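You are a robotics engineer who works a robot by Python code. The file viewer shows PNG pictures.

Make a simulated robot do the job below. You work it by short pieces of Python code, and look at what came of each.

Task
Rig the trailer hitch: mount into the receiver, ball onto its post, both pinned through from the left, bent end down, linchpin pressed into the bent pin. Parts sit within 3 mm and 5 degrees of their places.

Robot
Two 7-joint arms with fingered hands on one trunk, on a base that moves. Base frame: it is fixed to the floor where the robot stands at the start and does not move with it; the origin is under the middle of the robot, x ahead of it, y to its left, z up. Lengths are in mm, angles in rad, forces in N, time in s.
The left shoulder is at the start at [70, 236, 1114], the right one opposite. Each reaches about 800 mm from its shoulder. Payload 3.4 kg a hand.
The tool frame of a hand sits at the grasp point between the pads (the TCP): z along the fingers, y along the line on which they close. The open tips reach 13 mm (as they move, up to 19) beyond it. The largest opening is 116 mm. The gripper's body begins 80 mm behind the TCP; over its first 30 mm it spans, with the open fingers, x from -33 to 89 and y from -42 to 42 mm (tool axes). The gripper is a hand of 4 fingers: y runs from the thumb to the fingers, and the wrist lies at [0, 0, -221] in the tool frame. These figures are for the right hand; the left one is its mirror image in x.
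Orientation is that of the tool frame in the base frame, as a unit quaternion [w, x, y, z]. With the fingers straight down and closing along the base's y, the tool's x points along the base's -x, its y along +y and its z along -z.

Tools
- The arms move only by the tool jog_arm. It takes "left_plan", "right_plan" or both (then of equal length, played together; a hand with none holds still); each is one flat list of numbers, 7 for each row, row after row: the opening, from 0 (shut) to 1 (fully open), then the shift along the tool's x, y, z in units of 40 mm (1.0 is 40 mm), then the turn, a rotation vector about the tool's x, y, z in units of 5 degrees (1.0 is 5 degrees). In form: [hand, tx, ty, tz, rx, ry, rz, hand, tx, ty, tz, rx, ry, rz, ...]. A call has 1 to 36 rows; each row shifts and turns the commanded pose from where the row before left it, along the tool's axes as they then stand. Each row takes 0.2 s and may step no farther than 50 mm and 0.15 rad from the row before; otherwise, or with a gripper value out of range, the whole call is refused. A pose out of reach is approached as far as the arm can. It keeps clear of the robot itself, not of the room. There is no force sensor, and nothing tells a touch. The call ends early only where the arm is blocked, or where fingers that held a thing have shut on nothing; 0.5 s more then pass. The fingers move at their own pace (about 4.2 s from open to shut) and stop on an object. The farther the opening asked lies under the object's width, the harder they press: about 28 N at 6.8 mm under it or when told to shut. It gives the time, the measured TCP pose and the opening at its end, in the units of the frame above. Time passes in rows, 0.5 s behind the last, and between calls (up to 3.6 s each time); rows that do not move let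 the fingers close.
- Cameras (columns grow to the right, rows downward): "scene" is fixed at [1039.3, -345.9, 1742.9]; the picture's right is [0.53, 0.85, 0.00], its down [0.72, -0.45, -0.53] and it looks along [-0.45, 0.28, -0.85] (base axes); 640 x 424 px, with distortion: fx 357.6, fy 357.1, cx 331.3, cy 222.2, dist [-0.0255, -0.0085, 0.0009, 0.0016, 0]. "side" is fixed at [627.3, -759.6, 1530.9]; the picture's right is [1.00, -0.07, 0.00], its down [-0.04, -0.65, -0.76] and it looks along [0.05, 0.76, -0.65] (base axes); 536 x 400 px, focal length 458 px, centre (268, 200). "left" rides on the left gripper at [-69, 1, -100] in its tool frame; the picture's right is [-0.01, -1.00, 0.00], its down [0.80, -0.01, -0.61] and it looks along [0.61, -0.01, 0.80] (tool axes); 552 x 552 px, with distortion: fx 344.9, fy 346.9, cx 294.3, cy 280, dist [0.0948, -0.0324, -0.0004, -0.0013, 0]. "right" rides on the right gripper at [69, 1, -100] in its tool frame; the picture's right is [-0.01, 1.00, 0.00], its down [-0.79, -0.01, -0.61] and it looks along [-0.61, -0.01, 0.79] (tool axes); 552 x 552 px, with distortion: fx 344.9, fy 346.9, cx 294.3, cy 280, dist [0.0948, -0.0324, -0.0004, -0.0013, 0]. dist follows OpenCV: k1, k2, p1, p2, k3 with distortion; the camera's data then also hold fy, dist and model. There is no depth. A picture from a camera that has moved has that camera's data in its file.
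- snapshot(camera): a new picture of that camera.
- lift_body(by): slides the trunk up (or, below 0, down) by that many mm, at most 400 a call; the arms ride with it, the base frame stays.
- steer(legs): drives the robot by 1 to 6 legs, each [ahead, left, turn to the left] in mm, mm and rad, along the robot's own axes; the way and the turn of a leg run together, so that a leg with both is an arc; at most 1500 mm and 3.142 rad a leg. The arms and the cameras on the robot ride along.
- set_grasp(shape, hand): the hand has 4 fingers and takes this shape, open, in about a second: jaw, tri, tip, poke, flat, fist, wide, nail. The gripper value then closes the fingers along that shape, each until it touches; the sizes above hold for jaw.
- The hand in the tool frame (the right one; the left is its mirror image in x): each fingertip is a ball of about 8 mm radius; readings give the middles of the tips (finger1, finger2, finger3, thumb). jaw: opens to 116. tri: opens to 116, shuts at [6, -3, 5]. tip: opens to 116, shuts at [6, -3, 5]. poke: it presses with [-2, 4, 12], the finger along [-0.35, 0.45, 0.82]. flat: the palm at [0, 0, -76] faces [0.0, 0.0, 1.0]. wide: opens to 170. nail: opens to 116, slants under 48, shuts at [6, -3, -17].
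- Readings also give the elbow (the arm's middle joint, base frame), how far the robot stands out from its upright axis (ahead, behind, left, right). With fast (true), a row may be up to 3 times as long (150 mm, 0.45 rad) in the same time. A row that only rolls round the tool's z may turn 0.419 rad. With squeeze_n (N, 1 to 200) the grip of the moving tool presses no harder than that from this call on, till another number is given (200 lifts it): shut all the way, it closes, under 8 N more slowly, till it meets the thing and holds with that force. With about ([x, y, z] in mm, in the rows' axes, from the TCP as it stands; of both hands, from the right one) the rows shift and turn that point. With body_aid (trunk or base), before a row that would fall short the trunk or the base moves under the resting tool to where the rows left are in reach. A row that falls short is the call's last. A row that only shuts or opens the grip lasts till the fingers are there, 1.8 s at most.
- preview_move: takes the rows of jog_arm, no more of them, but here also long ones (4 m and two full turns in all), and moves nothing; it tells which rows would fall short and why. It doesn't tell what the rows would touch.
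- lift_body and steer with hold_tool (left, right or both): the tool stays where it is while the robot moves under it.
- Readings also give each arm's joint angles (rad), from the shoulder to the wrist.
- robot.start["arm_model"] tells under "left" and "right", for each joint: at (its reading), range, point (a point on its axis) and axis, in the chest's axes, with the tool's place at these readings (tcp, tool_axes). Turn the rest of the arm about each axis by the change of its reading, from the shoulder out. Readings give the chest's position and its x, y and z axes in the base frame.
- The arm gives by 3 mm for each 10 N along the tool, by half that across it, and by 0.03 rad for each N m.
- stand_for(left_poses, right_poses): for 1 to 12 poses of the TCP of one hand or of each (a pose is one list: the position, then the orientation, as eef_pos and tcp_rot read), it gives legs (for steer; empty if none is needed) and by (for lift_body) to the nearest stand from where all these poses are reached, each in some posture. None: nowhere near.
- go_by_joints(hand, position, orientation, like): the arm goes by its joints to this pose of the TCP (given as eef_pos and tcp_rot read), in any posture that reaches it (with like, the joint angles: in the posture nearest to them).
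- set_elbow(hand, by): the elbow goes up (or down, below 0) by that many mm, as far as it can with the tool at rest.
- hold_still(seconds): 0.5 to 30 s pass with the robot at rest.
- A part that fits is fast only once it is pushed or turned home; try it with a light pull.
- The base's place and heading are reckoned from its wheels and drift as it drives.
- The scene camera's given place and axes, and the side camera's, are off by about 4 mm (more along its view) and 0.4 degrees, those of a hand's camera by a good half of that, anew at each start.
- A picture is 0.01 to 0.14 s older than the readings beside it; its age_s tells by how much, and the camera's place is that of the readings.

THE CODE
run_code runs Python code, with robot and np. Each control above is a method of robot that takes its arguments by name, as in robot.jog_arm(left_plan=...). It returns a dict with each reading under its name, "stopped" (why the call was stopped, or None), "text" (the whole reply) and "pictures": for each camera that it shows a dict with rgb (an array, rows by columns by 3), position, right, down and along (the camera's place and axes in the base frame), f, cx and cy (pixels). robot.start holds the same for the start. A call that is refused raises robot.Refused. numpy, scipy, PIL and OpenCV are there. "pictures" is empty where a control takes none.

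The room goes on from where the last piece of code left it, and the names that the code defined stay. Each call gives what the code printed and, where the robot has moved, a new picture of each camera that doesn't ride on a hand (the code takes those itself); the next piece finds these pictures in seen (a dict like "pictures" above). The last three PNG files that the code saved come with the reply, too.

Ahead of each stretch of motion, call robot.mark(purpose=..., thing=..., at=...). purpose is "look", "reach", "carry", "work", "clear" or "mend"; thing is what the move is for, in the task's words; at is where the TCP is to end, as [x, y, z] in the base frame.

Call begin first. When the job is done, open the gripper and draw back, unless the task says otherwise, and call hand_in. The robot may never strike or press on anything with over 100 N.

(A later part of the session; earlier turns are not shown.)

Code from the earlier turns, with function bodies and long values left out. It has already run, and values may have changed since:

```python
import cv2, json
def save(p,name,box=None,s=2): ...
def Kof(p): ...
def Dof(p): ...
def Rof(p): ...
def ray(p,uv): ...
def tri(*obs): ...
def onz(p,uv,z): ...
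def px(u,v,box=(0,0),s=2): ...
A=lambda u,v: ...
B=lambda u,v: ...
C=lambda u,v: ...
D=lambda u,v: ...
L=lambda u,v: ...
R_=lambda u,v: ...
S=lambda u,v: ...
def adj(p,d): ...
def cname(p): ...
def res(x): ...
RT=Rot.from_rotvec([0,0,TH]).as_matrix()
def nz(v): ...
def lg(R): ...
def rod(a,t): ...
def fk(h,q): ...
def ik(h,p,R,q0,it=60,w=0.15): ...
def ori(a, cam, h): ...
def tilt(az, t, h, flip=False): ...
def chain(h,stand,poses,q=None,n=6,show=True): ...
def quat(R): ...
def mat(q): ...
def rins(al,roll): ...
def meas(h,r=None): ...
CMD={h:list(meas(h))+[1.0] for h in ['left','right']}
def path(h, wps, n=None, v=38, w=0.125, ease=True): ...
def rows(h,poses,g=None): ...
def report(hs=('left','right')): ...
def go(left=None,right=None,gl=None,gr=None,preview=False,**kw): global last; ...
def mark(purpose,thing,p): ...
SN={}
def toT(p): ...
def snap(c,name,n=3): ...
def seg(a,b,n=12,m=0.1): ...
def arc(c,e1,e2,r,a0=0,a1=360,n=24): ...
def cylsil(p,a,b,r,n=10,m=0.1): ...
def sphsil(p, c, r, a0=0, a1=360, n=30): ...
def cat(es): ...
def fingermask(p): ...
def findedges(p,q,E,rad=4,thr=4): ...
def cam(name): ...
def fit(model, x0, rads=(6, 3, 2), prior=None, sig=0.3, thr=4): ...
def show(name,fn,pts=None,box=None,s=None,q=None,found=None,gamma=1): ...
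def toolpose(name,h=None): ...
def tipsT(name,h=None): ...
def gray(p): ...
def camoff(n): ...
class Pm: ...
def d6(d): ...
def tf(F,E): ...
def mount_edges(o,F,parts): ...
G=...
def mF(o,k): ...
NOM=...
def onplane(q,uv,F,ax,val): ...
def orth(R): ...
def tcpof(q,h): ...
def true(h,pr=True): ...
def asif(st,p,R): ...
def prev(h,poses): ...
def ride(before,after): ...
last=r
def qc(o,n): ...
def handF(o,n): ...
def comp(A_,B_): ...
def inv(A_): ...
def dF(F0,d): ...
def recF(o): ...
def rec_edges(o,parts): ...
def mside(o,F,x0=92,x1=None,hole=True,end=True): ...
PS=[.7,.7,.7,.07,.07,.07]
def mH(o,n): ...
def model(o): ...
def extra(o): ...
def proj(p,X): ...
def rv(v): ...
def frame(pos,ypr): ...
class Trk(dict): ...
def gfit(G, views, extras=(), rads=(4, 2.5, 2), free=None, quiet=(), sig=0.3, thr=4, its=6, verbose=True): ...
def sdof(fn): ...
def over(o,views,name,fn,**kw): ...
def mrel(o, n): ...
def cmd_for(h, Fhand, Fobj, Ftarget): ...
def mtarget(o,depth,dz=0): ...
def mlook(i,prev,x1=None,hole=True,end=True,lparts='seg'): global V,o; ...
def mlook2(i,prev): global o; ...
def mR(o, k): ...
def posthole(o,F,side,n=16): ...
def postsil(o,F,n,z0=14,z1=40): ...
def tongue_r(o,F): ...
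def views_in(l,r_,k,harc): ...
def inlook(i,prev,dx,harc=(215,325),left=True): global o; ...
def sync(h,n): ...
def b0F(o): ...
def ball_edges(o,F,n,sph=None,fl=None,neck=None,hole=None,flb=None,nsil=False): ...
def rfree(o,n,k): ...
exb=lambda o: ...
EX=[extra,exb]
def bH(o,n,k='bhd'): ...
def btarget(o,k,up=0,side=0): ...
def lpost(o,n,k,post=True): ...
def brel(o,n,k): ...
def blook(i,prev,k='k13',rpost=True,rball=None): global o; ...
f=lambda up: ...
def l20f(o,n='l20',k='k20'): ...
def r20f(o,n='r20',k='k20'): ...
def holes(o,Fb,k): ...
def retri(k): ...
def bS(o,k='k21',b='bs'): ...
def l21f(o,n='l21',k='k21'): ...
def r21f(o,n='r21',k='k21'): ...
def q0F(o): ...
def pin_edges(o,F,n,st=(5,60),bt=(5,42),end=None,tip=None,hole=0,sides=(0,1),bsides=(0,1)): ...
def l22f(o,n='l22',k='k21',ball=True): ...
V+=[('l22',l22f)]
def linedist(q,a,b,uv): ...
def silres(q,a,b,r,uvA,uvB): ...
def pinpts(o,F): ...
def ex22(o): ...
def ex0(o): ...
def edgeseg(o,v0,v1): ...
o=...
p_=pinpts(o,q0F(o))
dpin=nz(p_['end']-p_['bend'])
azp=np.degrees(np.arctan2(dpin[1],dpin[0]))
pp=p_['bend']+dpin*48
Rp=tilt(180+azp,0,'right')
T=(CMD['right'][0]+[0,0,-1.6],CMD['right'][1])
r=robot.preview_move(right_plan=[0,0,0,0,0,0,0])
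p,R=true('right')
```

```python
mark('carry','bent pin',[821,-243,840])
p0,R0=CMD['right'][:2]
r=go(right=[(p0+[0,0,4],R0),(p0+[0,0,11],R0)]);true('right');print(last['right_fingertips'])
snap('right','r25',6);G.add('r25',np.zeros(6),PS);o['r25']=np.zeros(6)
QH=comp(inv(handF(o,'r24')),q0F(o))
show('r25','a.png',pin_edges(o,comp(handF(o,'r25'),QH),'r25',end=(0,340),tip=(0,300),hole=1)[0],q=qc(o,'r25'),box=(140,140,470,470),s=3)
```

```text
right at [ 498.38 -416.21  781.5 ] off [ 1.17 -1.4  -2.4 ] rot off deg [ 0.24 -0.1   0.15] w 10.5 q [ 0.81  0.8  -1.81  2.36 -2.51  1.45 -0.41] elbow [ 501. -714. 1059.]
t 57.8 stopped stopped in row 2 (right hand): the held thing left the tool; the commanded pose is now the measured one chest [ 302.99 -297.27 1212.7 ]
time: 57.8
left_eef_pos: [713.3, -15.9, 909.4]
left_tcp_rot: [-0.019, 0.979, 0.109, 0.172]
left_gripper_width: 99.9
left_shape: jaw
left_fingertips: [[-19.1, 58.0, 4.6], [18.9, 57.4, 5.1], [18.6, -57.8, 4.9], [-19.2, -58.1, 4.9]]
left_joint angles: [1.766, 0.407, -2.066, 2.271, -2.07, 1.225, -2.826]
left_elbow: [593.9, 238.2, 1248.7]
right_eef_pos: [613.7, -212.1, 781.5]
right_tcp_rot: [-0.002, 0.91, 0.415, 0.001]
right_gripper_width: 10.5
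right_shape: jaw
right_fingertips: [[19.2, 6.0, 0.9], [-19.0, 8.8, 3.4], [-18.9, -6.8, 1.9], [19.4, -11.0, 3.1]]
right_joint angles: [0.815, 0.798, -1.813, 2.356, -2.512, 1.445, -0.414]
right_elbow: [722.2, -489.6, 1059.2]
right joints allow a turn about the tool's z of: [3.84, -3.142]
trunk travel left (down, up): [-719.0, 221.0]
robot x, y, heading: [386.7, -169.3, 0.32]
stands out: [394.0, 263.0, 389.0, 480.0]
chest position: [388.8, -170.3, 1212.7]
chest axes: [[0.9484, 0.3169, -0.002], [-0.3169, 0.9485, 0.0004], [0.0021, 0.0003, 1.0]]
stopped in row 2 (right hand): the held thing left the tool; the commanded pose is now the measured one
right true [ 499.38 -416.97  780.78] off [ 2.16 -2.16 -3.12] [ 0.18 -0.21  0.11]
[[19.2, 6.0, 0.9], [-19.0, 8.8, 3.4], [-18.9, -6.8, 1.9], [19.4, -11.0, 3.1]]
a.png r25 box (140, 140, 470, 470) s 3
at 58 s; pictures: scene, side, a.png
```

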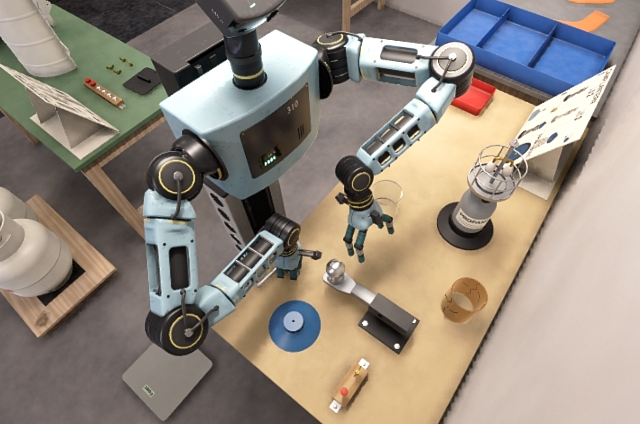

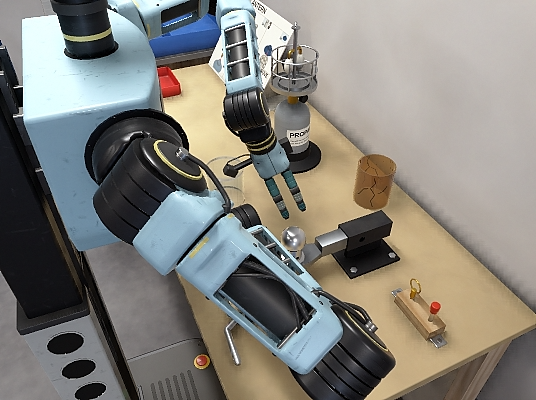

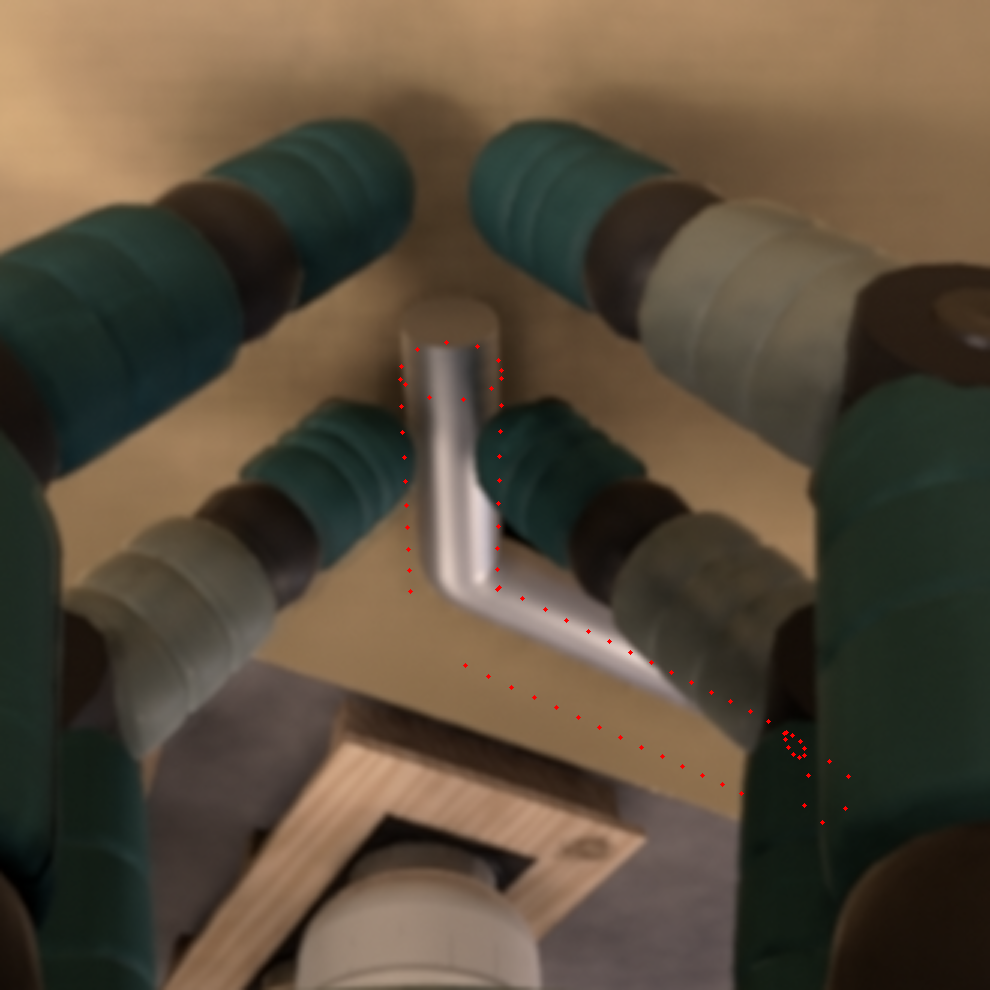

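```python
p,R=true('right');CMD['right'][0],CMD['right'][1]=p,orth(R)
mark('mend','bent pin',pp)
pp2=pp.copy();pp2[2]=772.6
r=go(right=[(np.r_[pp2[:2],p[2]],Rp),(np.r_[pp2[:2],p[2]-1],Rp),(pp2+[0,0,3],Rp),(pp2,Rp)],gr=0.22);true('right');print(last['right_fingertips'])
snap('right','r26',6);G.add('r26',np.zeros(6),PS);o['r26']=np.zeros(6)
show('r26','a.png',pin_edges(o,q0F(o),'r26',end=(0,340),tip=(0,300),hole=1)[0],q=qc(o,'r26'),box=(140,140,470,470),s=3)
```

```text
right true [ 499.45 -417.01  780.69] off [ 2.24 -2.2  -3.21] [ 0.18 -0.2   0.11]
right at [ 496.14 -415.35  772.6 ] off [-1.07 -0.55  0.  ] rot off deg [ 0.24 -0.1   0.15] w 25.1 q [ 0.8   0.79 -1.82  2.33 -2.53  1.44 -0.41] elbow [ 500. -713. 1063.]
t 59.3 stopped None chest [ 303.02 -297.17 1212.8 ]
right true [ 497.69 -414.74  774.17] off [0.48 0.06 1.57] [ 0.05 -0.1   0.14]
[[18.8, 21.2, 3.5], [-18.3, 20.2, 4.9], [-18.5, -20.8, 5.4], [18.8, -21.2, 4.8]]
a.png r26 box (140, 140, 470, 470) s 3
at 59 s; pictures: scene, side, a.png
```

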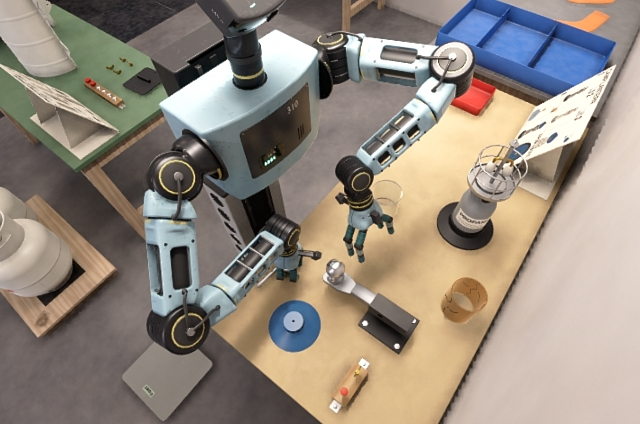

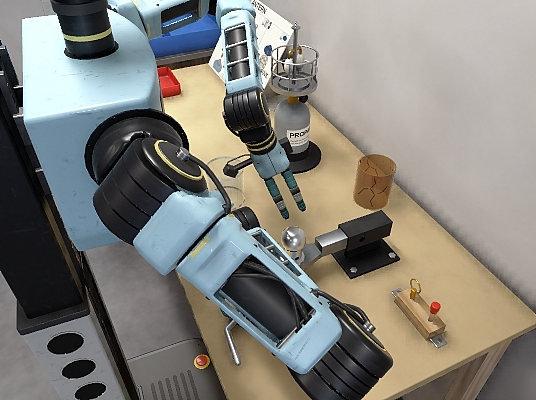

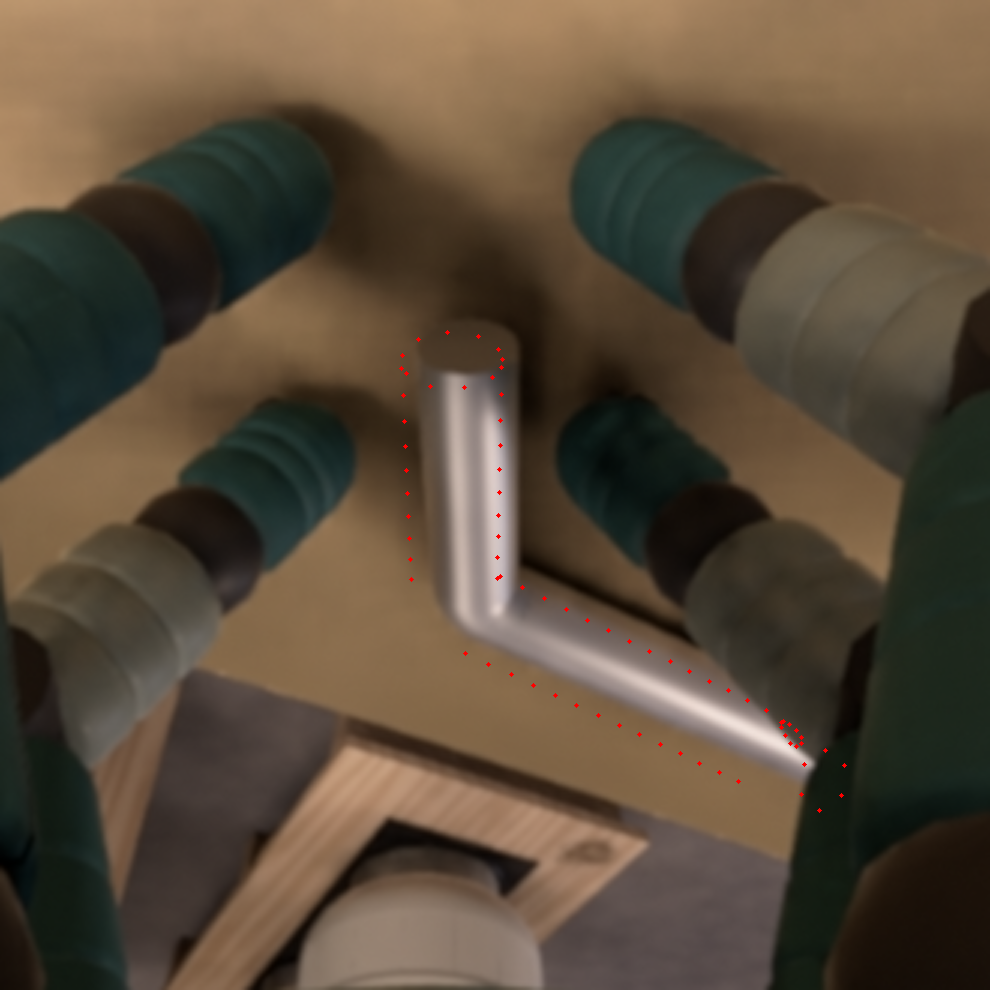

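```python
p0,R0=CMD['right'][:2]
T=(p0+R0@[1,1.9,3.0],R0)
r=go(right=[T]);true('right');print(last['right_fingertips'])
snap('right','r27',6);G.add('r27',np.zeros(6),PS);o['r27']=np.zeros(6)
def shift(a,b,box):
    A_=gray(SN[a])[box[1]:box[3],box[0]:box[2]];m=14;B_=gray(SN[b])[box[1]-m:box[3]+m,box[0]-m:box[2]+m]
    up=lambda x:cv2.resize(x,None,fx=5,fy=5,interpolation=cv2.INTER_CUBIC)
    c=cv2.matchTemplate(up(B_),up(A_),cv2.TM_CCOEFF_NORMED);_,mx,_,loc=cv2.minMaxLoc(c);return np.array(loc)/5-m,round(mx,3)
print(shift('r26','r27',(278,250,316,280)),shift('r26','r27',(282,325,330,362)))
c=adj(NOM['right'],d6(o['cr']))
for X_ in ([-3,2,2.5],[-46,2,3]): print(proj(c,np.array(X_)-[1,1.9,3])-proj(c,X_))
show('r27','a.png',box=(140,140,470,470),s=3)
```

```text
right at [ 496.41 -415.78  772.3 ] off [-2.58  0.24  2.7 ] rot off deg [ 0.24 -0.1   0.3 ] w 25.6 q [ 0.8   0.79 -1.82  2.33 -2.52  1.43 -0.41] elbow [ 502. -715. 1059.]
t 59.8 stopped None chest [ 302.3  -296.26 1213.3 ]
right true [ 497.99 -415.17  773.9 ] off [-1.    0.85  4.3 ] [ 0.04 -0.07  0.22]
[[18.8, 21.2, 3.5], [-19.5, 20.3, 4.3], [-18.5, -20.8, 5.4], [18.8, -21.2, 4.8]]
(array([-1.4,  0.4]), 0.998) (array([-1.2,  0.6]), 0.998)
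[[-5.36  7.26]]
[[-4.42  7.02]]
a.png r27 box (140, 140, 470, 470) s 3
at 60 s; pictures: scene, side, a.png
```

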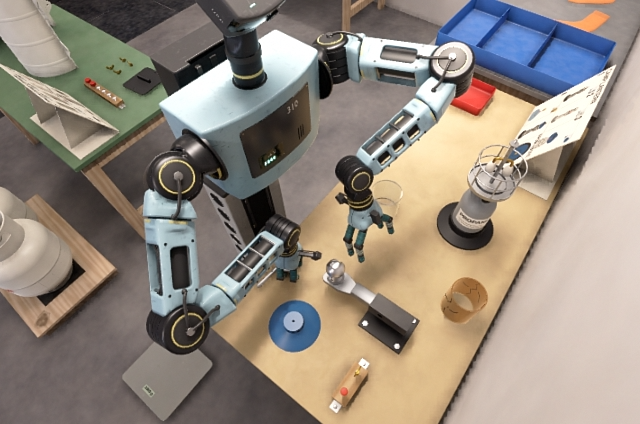

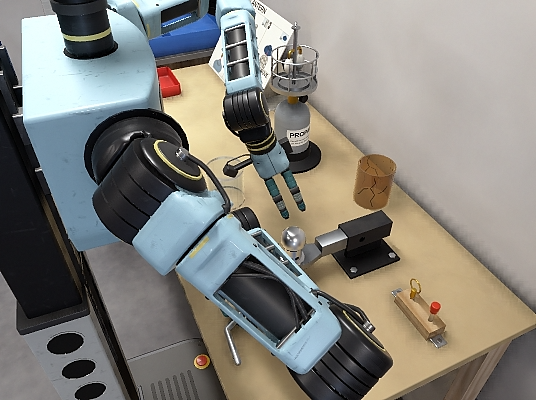

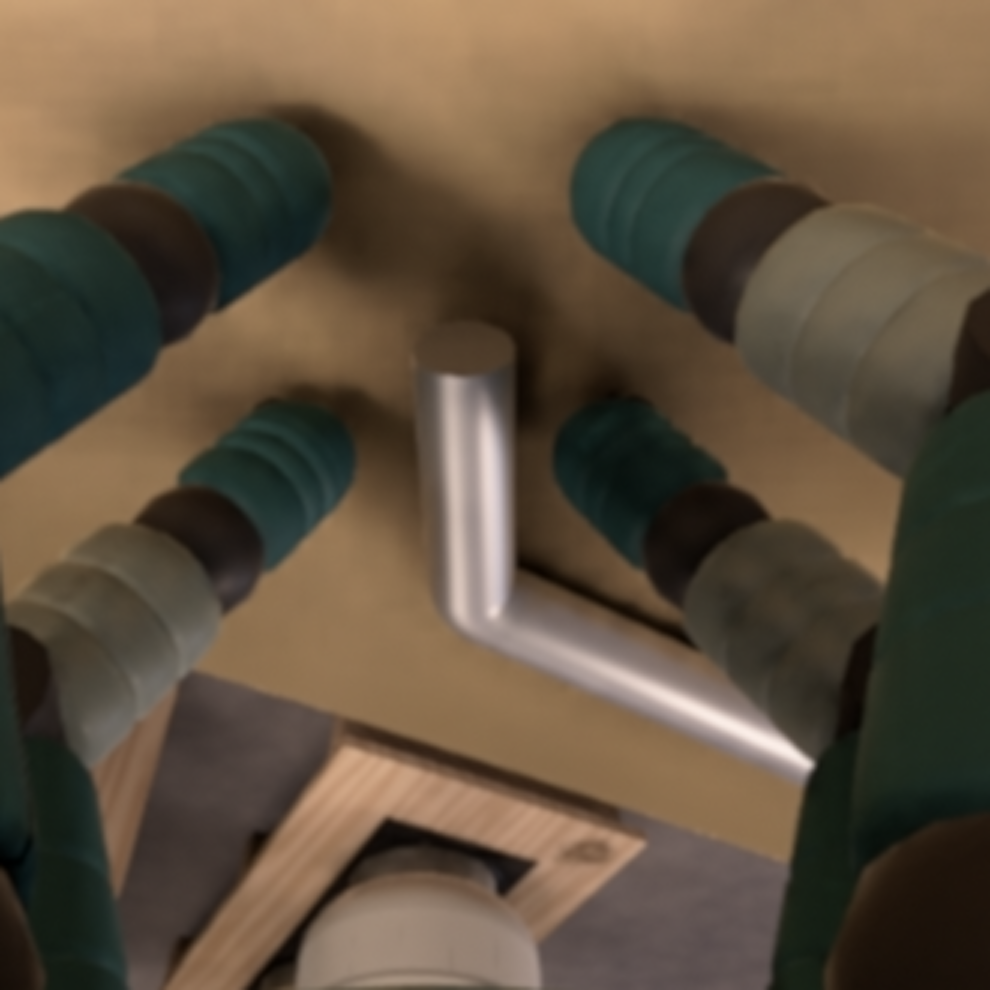

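```python
p0,R0=CMD['right'][:2]
T=(p0+[0,0,3.0],R0)
r=go(right=[T,T,T],gr=[0.22,0.045,0.045]);true('right');print(last['right_fingertips'])
snap('right','r28',6);G.add('r28',np.zeros(6),PS);o['r28']=np.zeros(6)
print(shift('r27','r28',(278,250,316,280)),shift('r27','r28',(282,325,330,362)),shift('r27','r28',(240,370,340,410)))
show('r28','a.png',box=(140,140,470,470),s=3)
```

```text
right at [ 495.96 -417.53  774.1 ] off [-3.03 -1.52  1.5 ] rot off deg [ 0.24 -0.1   0.15] w 12.5 q [ 0.81  0.79 -1.82  2.33 -2.52  1.43 -0.41] elbow [ 501. -718. 1059.]
t 62.3 stopped stopped in row 2 (right hand): the held thing left the tool; the commanded pose is now the measured one chest [ 303.1  -296.13 1212.4 ]
time: 62.3
left_eef_pos: [713.2, -16.0, 909.4]
left_tcp_rot: [-0.019, 0.979, 0.109, 0.172]
left_gripper_width: 99.9
left_shape: jaw
left_fingertips: [[-19.1, 58.0, 4.6], [18.9, 57.4, 5.1], [18.6, -57.8, 4.9], [-19.2, -58.1, 4.9]]
left_joint angles: [1.765, 0.407, -2.066, 2.269, -2.07, 1.225, -2.826]
left_elbow: [593.9, 238.2, 1248.7]
right_eef_pos: [611.9, -214.2, 774.1]
right_tcp_rot: [-0.002, 0.91, 0.415, 0.001]
right_gripper_width: 12.5
right_shape: jaw
right_fingertips: [[19.0, 3.6, 0.8], [-19.4, 11.2, 2.9], [-19.6, -11.2, 3.2], [19.2, -10.2, 1.9]]
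right_joint angles: [0.805, 0.789, -1.82, 2.332, -2.524, 1.431, -0.415]
right_elbow: [722.9, -493.5, 1059.3]
right joints allow a turn about the tool's z of: [3.84, -3.142]
trunk travel left (down, up): [-719.0, 221.0]
robot x, y, heading: [386.7, -169.3, 0.32]
stands out: [394.0, 263.0, 389.0, 478.0]
chest position: [388.5, -169.2, 1212.4]
chest axes: [[0.9485, 0.3169, -0.0019], [-0.3169, 0.9485, 0.0005], [0.002, 0.0001, 1.0]]
stopped in row 2 (right hand): the held thing left the tool; the commanded pose is now the measured one
right true [ 498.97 -414.69  773.93] off [-0.02  1.32  1.33] [ 0.14 -0.09  0.2 ]
[[19.0, 3.6, 0.8], [-19.4, 11.2, 2.9], [-19.6, -11.2, 3.2], [19.2, -10.2, 1.9]]
(array([-3.6,  1.8]), 0.895) (array([-4.8,  1.8]), 0.998) (array([-0.2,  0.8]), 0.986)
a.png r28 box (140, 140, 470, 470) s 3
at 63 s; pictures: scene, side, a.png
```

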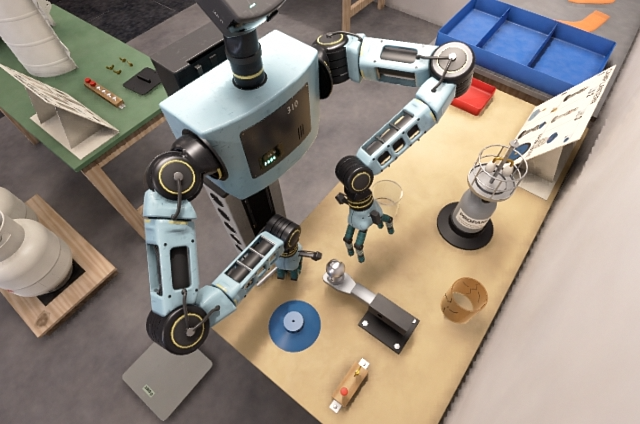

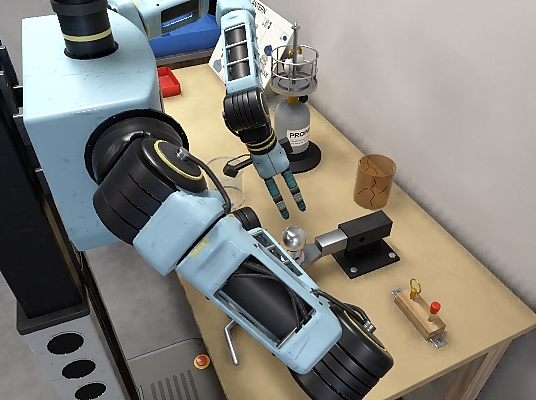

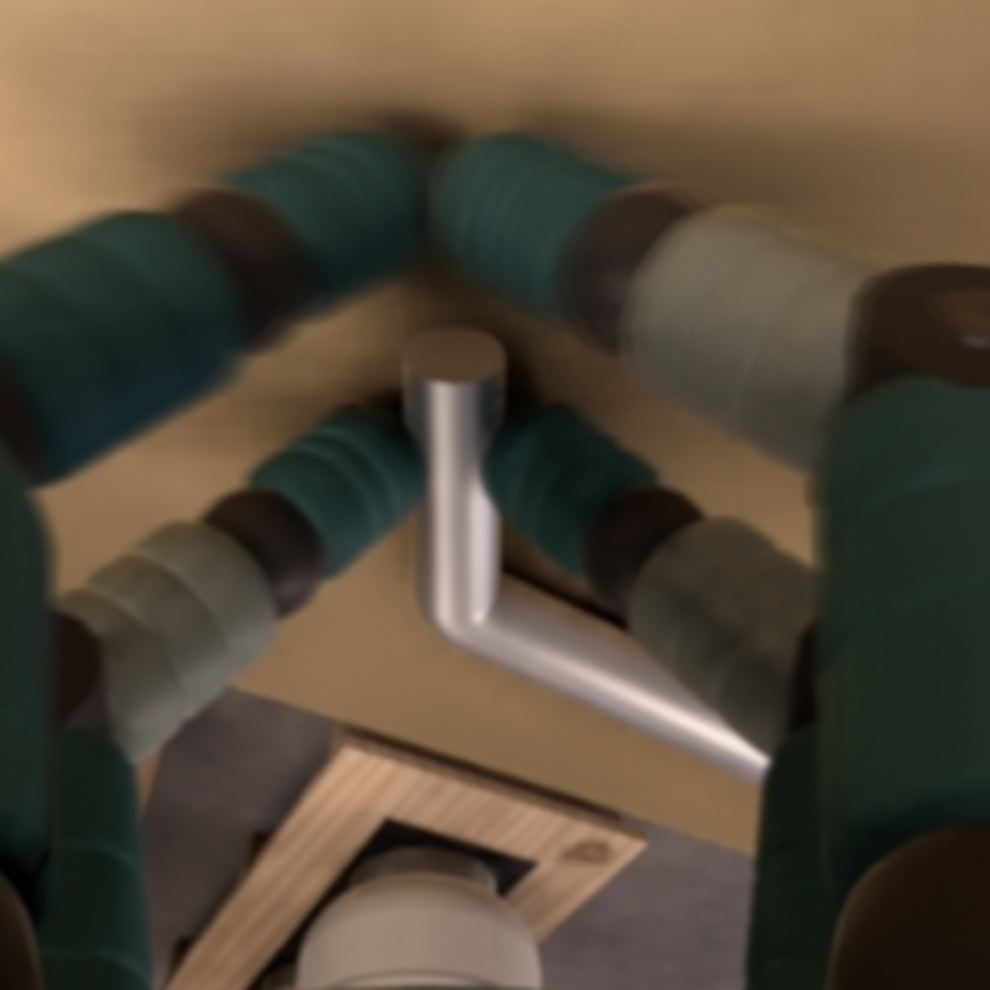

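```python
p,R=true('right');CMD['right'][0],CMD['right'][1]=p,orth(R)
r=go(right=[(p+[0,0,6],Rp)],gr=0.3)
r=robot.set_grasp(shape='nail',hand='right');last=r;CMD['right'][2]=1.0;print(r['text'])
true('right');snap('right','r29',3);show('r29','a.png')
```

```text
right true [ 499.09 -414.39  774.31] off [0.1  1.63 1.71] [ 0.16 -0.09  0.21]
right at [ 497.65 -415.61  778.6 ] off [-1.44 -1.22 -1.71] rot off deg [ 0.35 -0.09  0.15] w 34.0 q [ 0.81  0.79 -1.81  2.35 -2.52  1.44 -0.41] elbow [ 503. -713. 1062.]
t 64.1 stopped None chest [ 303.26 -295.98 1212.4 ]
time: 65.0
left_eef_pos: [713.3, -15.9, 909.3]
left_tcp_rot: [-0.019, 0.979, 0.109, 0.171]
left_gripper_width: 99.9
left_shape: jaw
left_fingertips: [[-19.1, 58.0, 4.6], [18.9, 57.4, 5.1], [18.6, -57.8, 4.9], [-19.2, -58.1, 4.9]]
left_joint angles: [1.765, 0.407, -2.066, 2.269, -2.07, 1.225, -2.826]
left_elbow: [593.9, 238.2, 1248.7]
right_eef_pos: [612.8, -211.8, 778.5]
right_tcp_rot: [-0.002, 0.91, 0.415, 0.001]
right_gripper_width: 116.0
right_shape: nail
right_fingertips: [[19.8, 64.0, 4.6], [-19.0, 65.5, 6.2], [-18.7, -64.8, 5.1], [19.0, -65.0, 5.4]]
right_joint angles: [0.81, 0.791, -1.813, 2.347, -2.515, 1.443, -0.412]
right_elbow: [723.1, -488.2, 1061.7]
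trunk travel left (down, up): [-719.0, 221.0]
robot x, y, heading: [386.7, -169.3, 0.32]
stands out: [394.0, 263.0, 389.0, 478.0]
chest position: [388.6, -169.0, 1212.4]
chest axes: [[0.9485, 0.3169, -0.0021], [-0.3169, 0.9485, 0.0004], [0.0021, 0.0003, 1.0]]
right true [ 498.28 -413.06  779.69] off [-0.8   1.33 -0.62] [ 0.26 -0.16  0.14]
a.png r29 box (0, 0, 552, 552) s 2
at 65 s; pictures: scene, side, a.png
```

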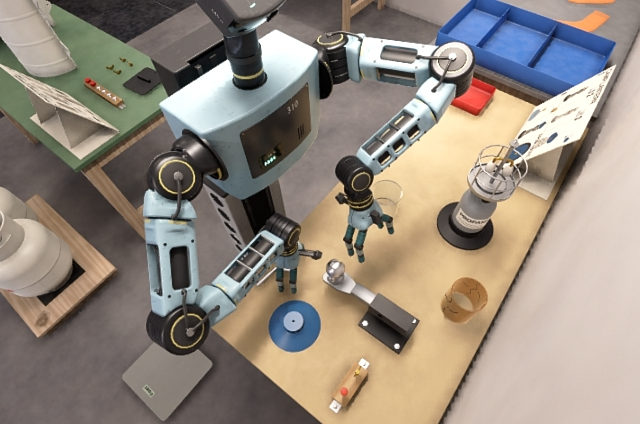

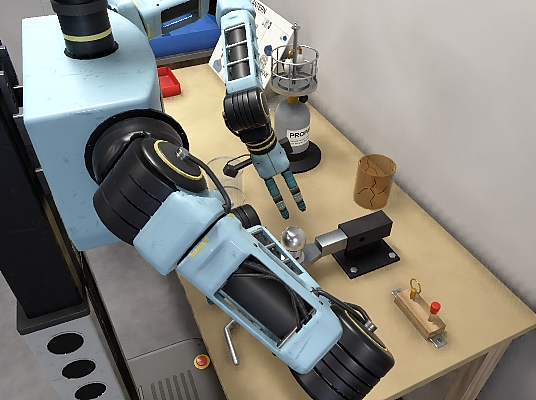

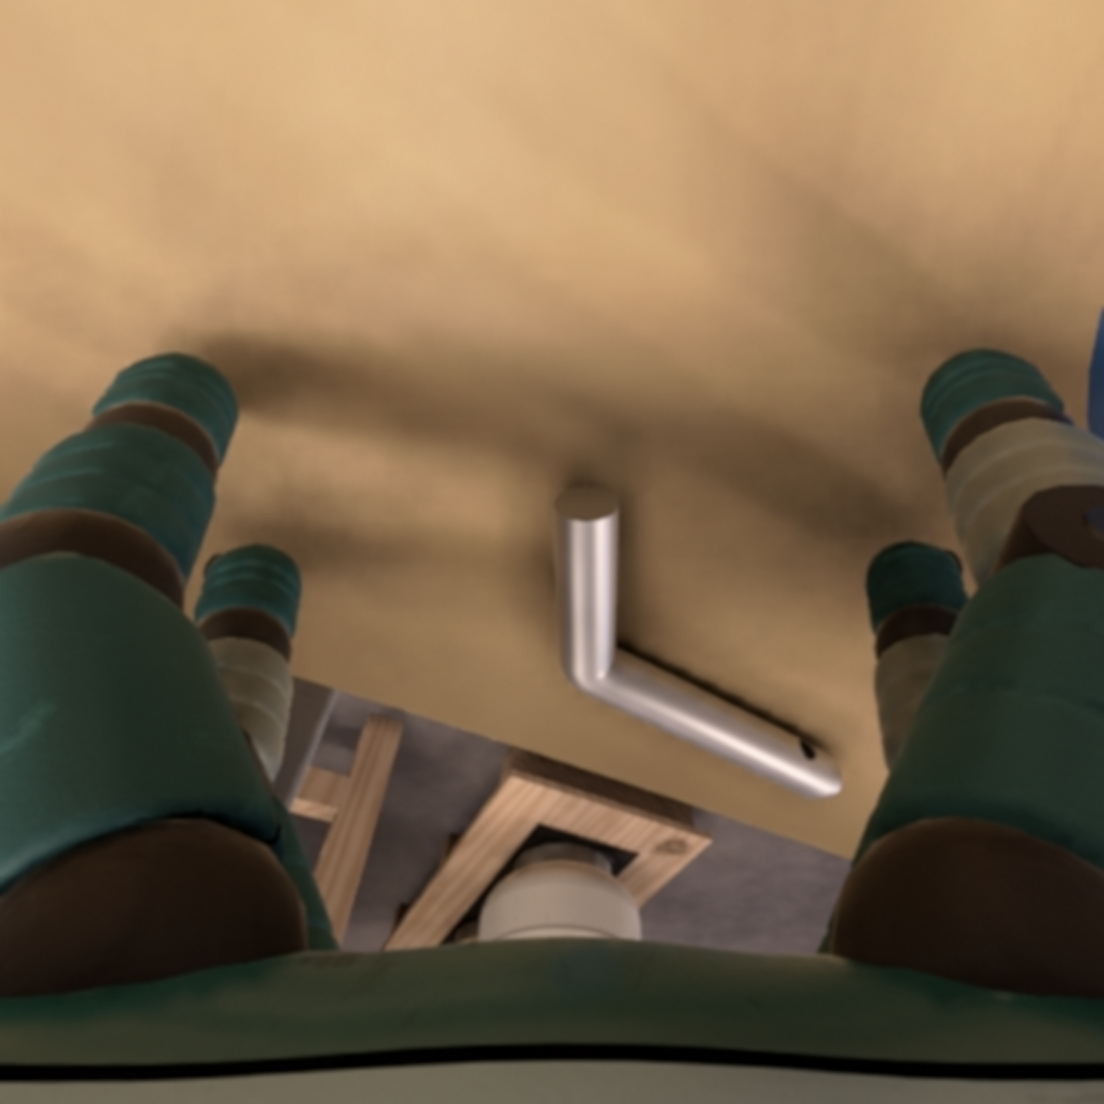

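```python
T=tuple(CMD['right'][:2])
r=go(right=[T,T],gr=[0.6,0.22]);true('right');print(last['right_fingertips'])
snap('right','r30',3);show('r30','a.png')
```

```text
right at [ 497.65 -415.61  778.5 ] off [-1.44 -1.22 -1.81] rot off deg [ 0.24 -0.1   0.15] w 26.3 q [ 0.81  0.79 -1.81  2.35 -2.52  1.44 -0.41] elbow [ 503. -713. 1062.]
t 67.1 stopped None chest [ 303.26 -295.98 1212.4 ]
right true [ 498.28 -413.06  779.7 ] off [-0.81  1.33 -0.62] [ 0.26 -0.15  0.14]
[[19.0, 20.1, -17.9], [-18.6, 21.4, -17.7], [-19.9, -20.0, -17.6], [19.4, -21.0, -16.9]]
a.png r30 box (0, 0, 552, 552) s 2
at 67 s; pictures: scene, side, a.png
```

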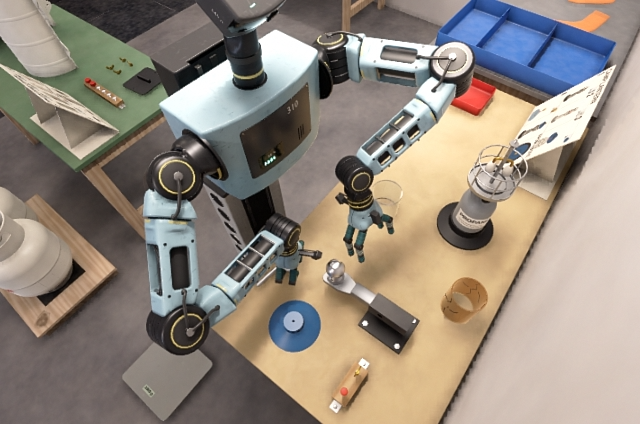

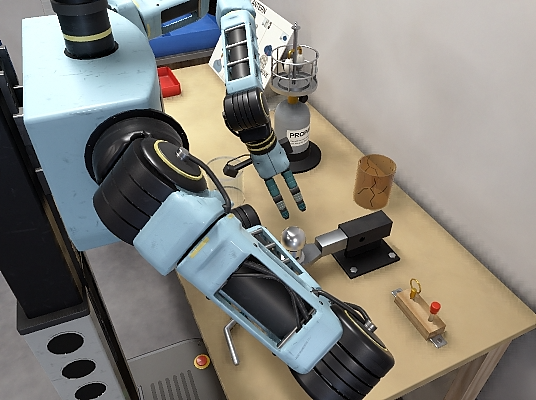

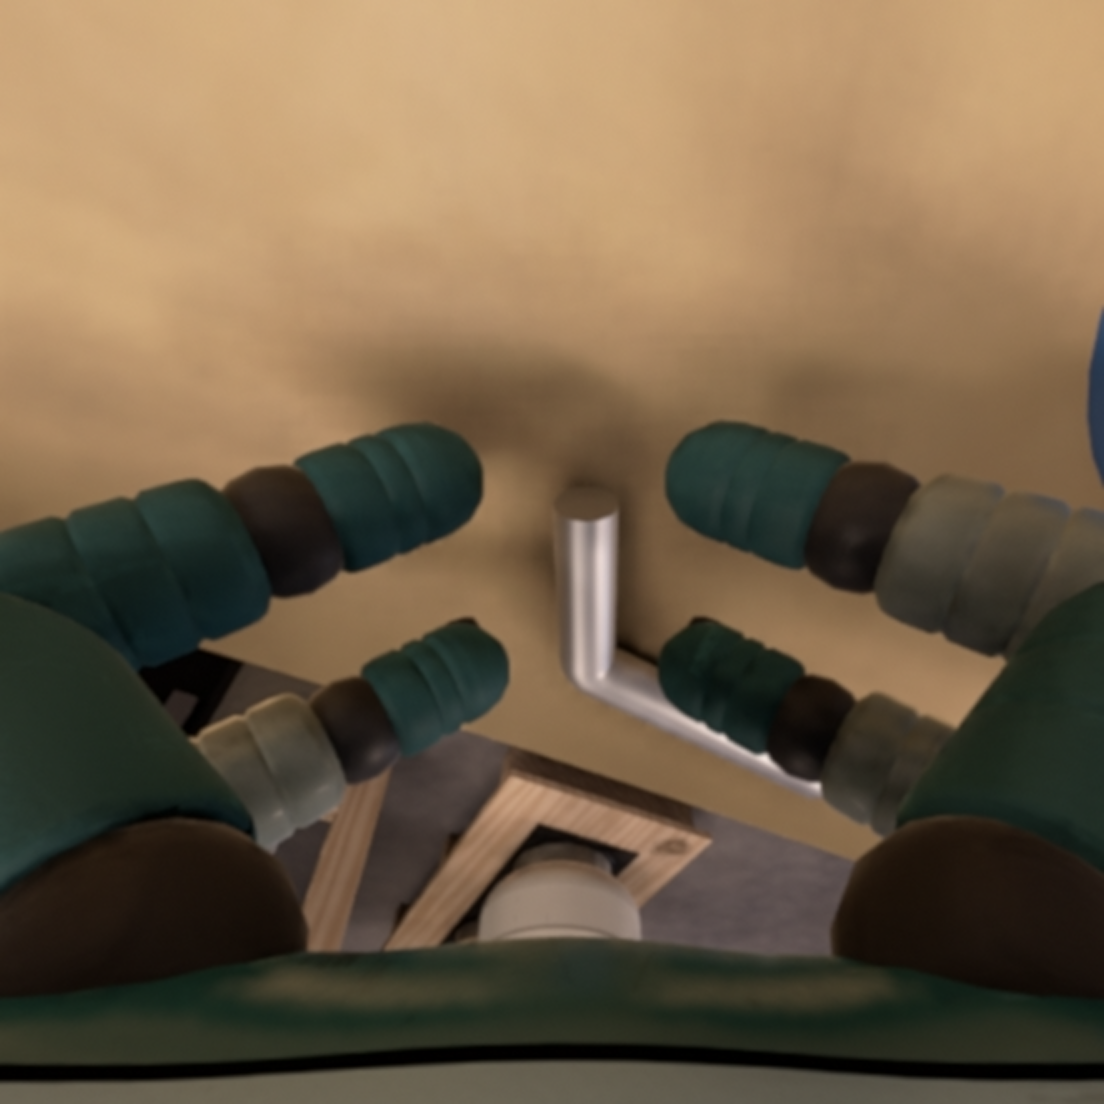

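```python
G.add('r29',np.zeros(6),PS);o['r29']=np.zeros(6)
snap('left','l29',4)
show('r29','a.png',box=(262,228,432,408),s=7,gamma=.8)
```

```text
a.png r29 box (262, 228, 432, 408) s 7
at 67 s; pictures: a.png
```

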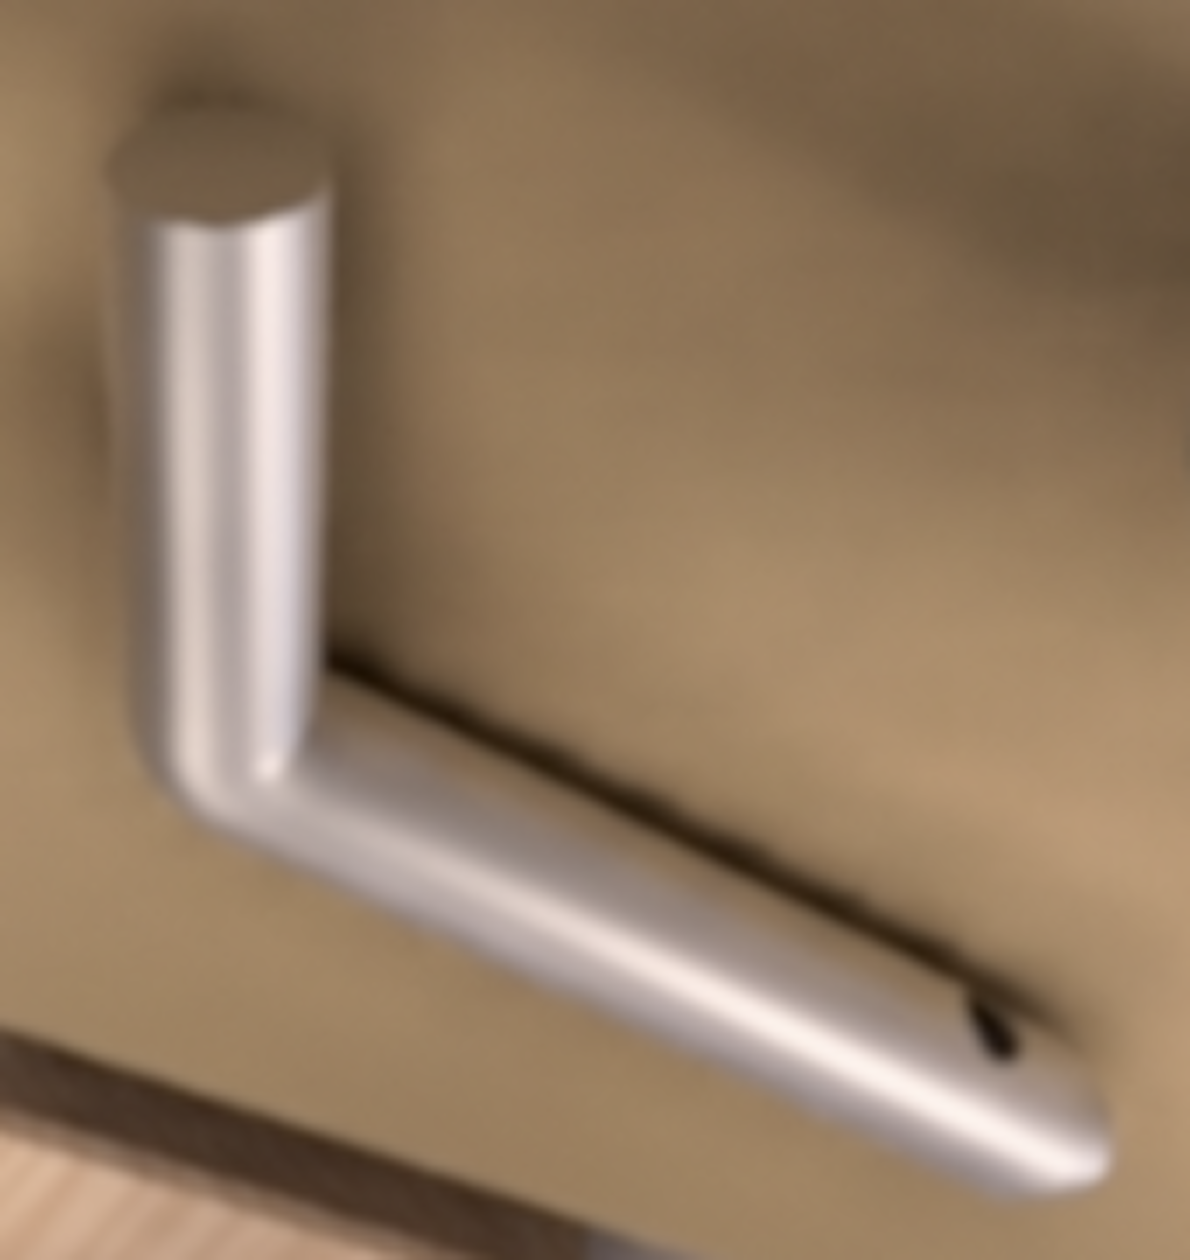

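```python
G.add('q1',G.v['q0']+[1,0,0],[5,5,5])
def q1F(o,k='q1'): return frame([o[k][0],o[k][1],o['zt']+o['qr']],[o[k][2],0,0])
def ex29(o):
    c=lambda *a:[np.array(px(u,v,(262,228),7)) for u,v in a];q=qc(o,'r29');p=pinpts(o,q1F(o))
    return np.r_[silres(q,p['bend'],p['end'],o['qr'],c((109,170),(135,720)),c((332,170),(320,660))),silres(q,p['bend'],p['tip'],o['qr'],c((330,678),(950,983)),c((220,840),(980,1190))),proj(q,p['end'])[0]-c((220,167))[0],(proj(q,p['hin'])[0]-c((992,1028))[0])*.7,(proj(q,p['tip'])[0]-c((1068,1128))[0])*.4]/0.5
EX+=[ex22,ex29]
o=gfit(G,V,EX,rads=(2.5,2,2),quiet=[k for k in G.v if k not in 'zt cl cr rec qr qs qb qa qh q1'.split()])
sync('right','r29')
p_=pinpts(o,q1F(o));dpin=nz(p_['end']-p_['bend']);azp=np.degrees(np.arctan2(dpin[1],dpin[0]));pp=p_['bend']+dpin*48;pp[2]=CMD['right'][0][2]-27.5;Rp=tilt(180+azp,0,'right');print(azp,pp,CMD['right'][0])
mark('mend','bent pin',pp)
p0=CMD['right'][0]
r=go(right=[(p0+(pp-p0)*t,Rp) for t in (.3,.65,.9,1)]);true('right');print(last['right_fingertips'])
snap('right','r31',4);G.add('r31',np.zeros(6),PS);o['r31']=np.zeros(6)
show('r31','a.png',pin_edges(o,q1F(o),'r31',end=(0,340),tip=(0,300),hole=1)[0],q=qc(o,'r31'),box=(140,160,470,490),s=3)
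```

```text
left0 75/94 0.23; l1 56/70 0.28; l2 94/100 0.18; l3 52/52 0.14; scene0 44/44 0.21; side0 43/44 0.05; l7 78/82 0.15; r7 182/182 0.12; l6 79/84 0.15; r6 58/58 0.21; side0 54/54 0.05; scene0 44/44 0.14; right0 63/64 0.18; l8 87/88 0.14; r8 182/182 0.14; l9 88/88 0.12; r9 166/166 0.13; l10 80/80 0.12; r10 154/154 0.11; l11 79/80 0.10; r11 160/162 0.11; l12 79/80 0.10; r12 160/162 0.11; l13 80/80 0.14; r13 147/152 0.09; left0 42/42 0.19; l1 45/46 0.12; l2 59/60 0.10; l14 40/42 0.07; r14 180/180 0.10; l15 58/58 0.08; l17 148/154 0.21; r17 188/190 0.13; l18 103/108 0.18; r18 179/180 0.11; l20 90/95 0.10; r20 164/164 0.12; l21 92/98 0.16; r21 164/164 0.13; l22 110/110 0.08
zt 759.53±[0.44]; cl [ 3.06  1.81  1.85 -0.01  0.04  0.17]±[0.17 0.34 0.39 0.03 0.05 0.05]; cr [ 0.39  1.16  1.97  0.15  0.34 -0.1 ]±[0.23 0.36 0.42 0.04 0.06 0.04]; rec [ 746.7  -374.34  833.13    0.46]±[0.2  0.23 0.42 0.06]; qr 6.19±[0.06]; qs 75.73±[0.74]; qb 43.45±[0.34]; qa 55.74±[0.31]; qh 62.75±[0.49]; q1 [ 455.93 -437.09  -95.69]±[0.9  0.8  0.25]
28.56871154867743 [ 498.09 -414.14  752.11] [ 498.29 -413.09  779.61]
right at [ 498.6  -417.89  752.6 ] off [ 0.51 -3.76  0.49] rot off deg [-0.03  0.46 -0.44] w 25.8 q [ 0.78  0.77 -1.84  2.26 -2.55  1.39 -0.43] elbow [ 500. -709. 1056.]
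t 68.3 stopped None chest [ 303.26 -295.98 1212.4 ]
right true [ 497.8  -415.77  752.49] off [-0.29 -1.63  0.38] [-0.16  0.37 -0.33]
[[19.0, 20.1, -17.9], [-18.6, 21.4, -17.7], [-19.9, -20.0, -17.6], [19.3, -21.1, -17.0]]
a.png r31 box (140, 160, 470, 490) s 3
at 68 s; pictures: scene, side, a.png
```

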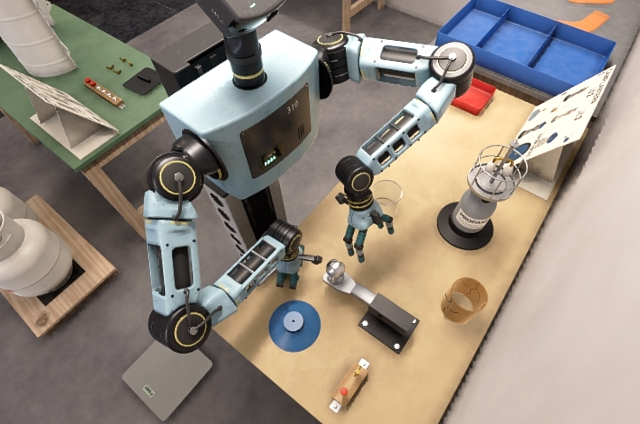

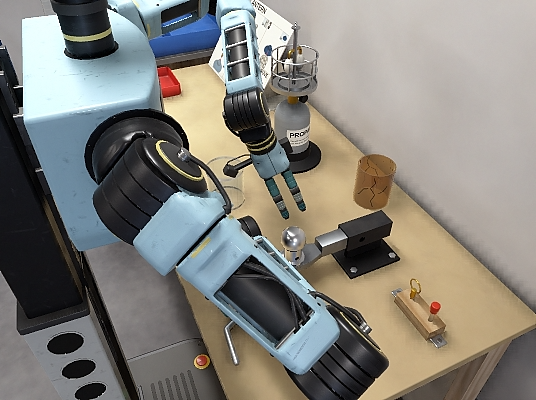

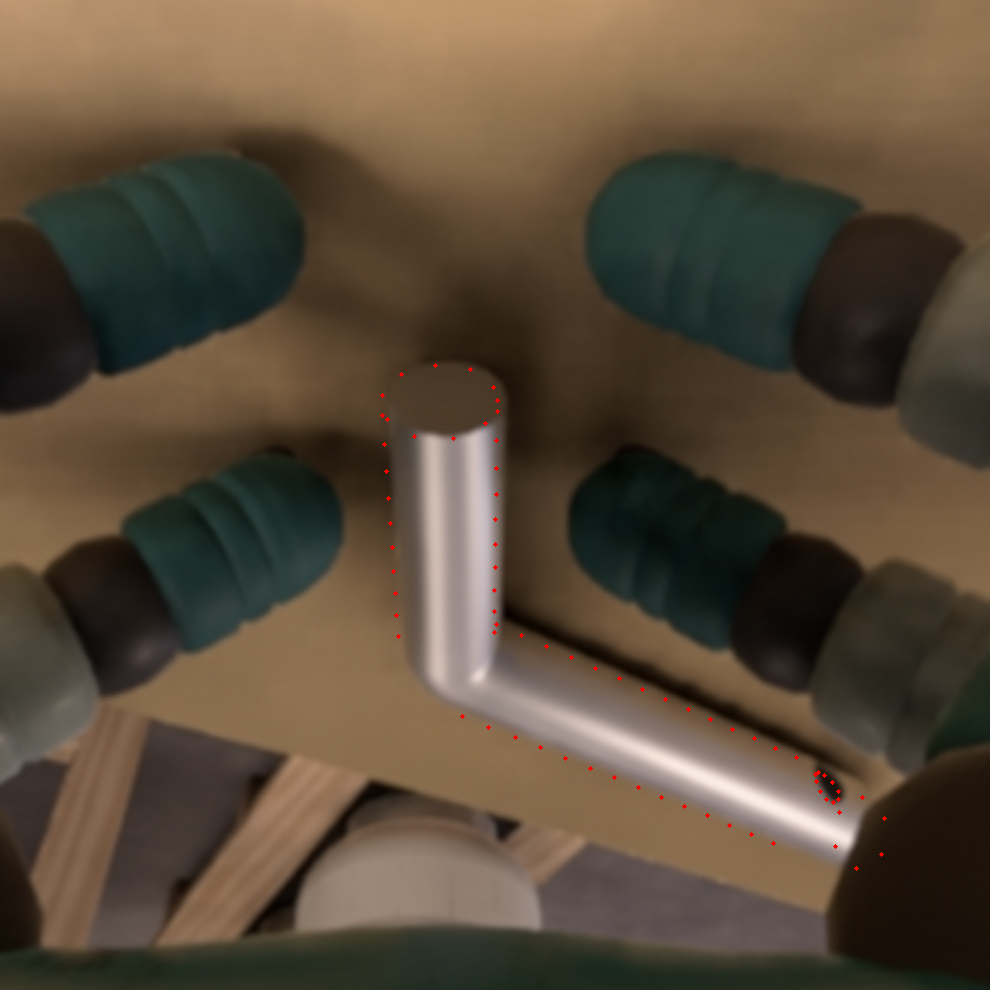

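```python
T=(CMD['right'][0]+[0,0,-0.8],Rp)
r=go(right=[T,T],gr=0,squeeze_n=6);true('right');print(last['right_fingertips'])
snap('right','r32',4);G.add('r32',np.zeros(6),PS);o['r32']=np.zeros(6)
show('r32','a.png',pin_edges(o,q1F(o),'r32',end=(0,340),tip=(0,300),hole=1)[0],q=qc(o,'r32'),box=(140,160,470,490),s=3)
```

```text
right at [ 498.69 -417.93  753.  ] off [ 0.6  -3.79  1.69] rot off deg [-0.03  0.46 -0.44] w 1.2 q [ 0.78  0.77 -1.84  2.26 -2.54  1.39 -0.43] elbow [ 500. -709. 1056.]
t 70.2 stopped None chest [ 303.17 -295.94 1212.4 ]
right true [ 497.84 -415.89  752.99] off [-0.25 -1.76  1.68] [-0.16  0.38 -0.34]
[[19.5, 6.8, -17.5], [-19.0, 11.0, -17.0], [-19.2, -10.2, -17.1], [19.1, -6.0, -18.3]]
a.png r32 box (140, 160, 470, 490) s 3
at 70 s; pictures: scene, side, a.png
```

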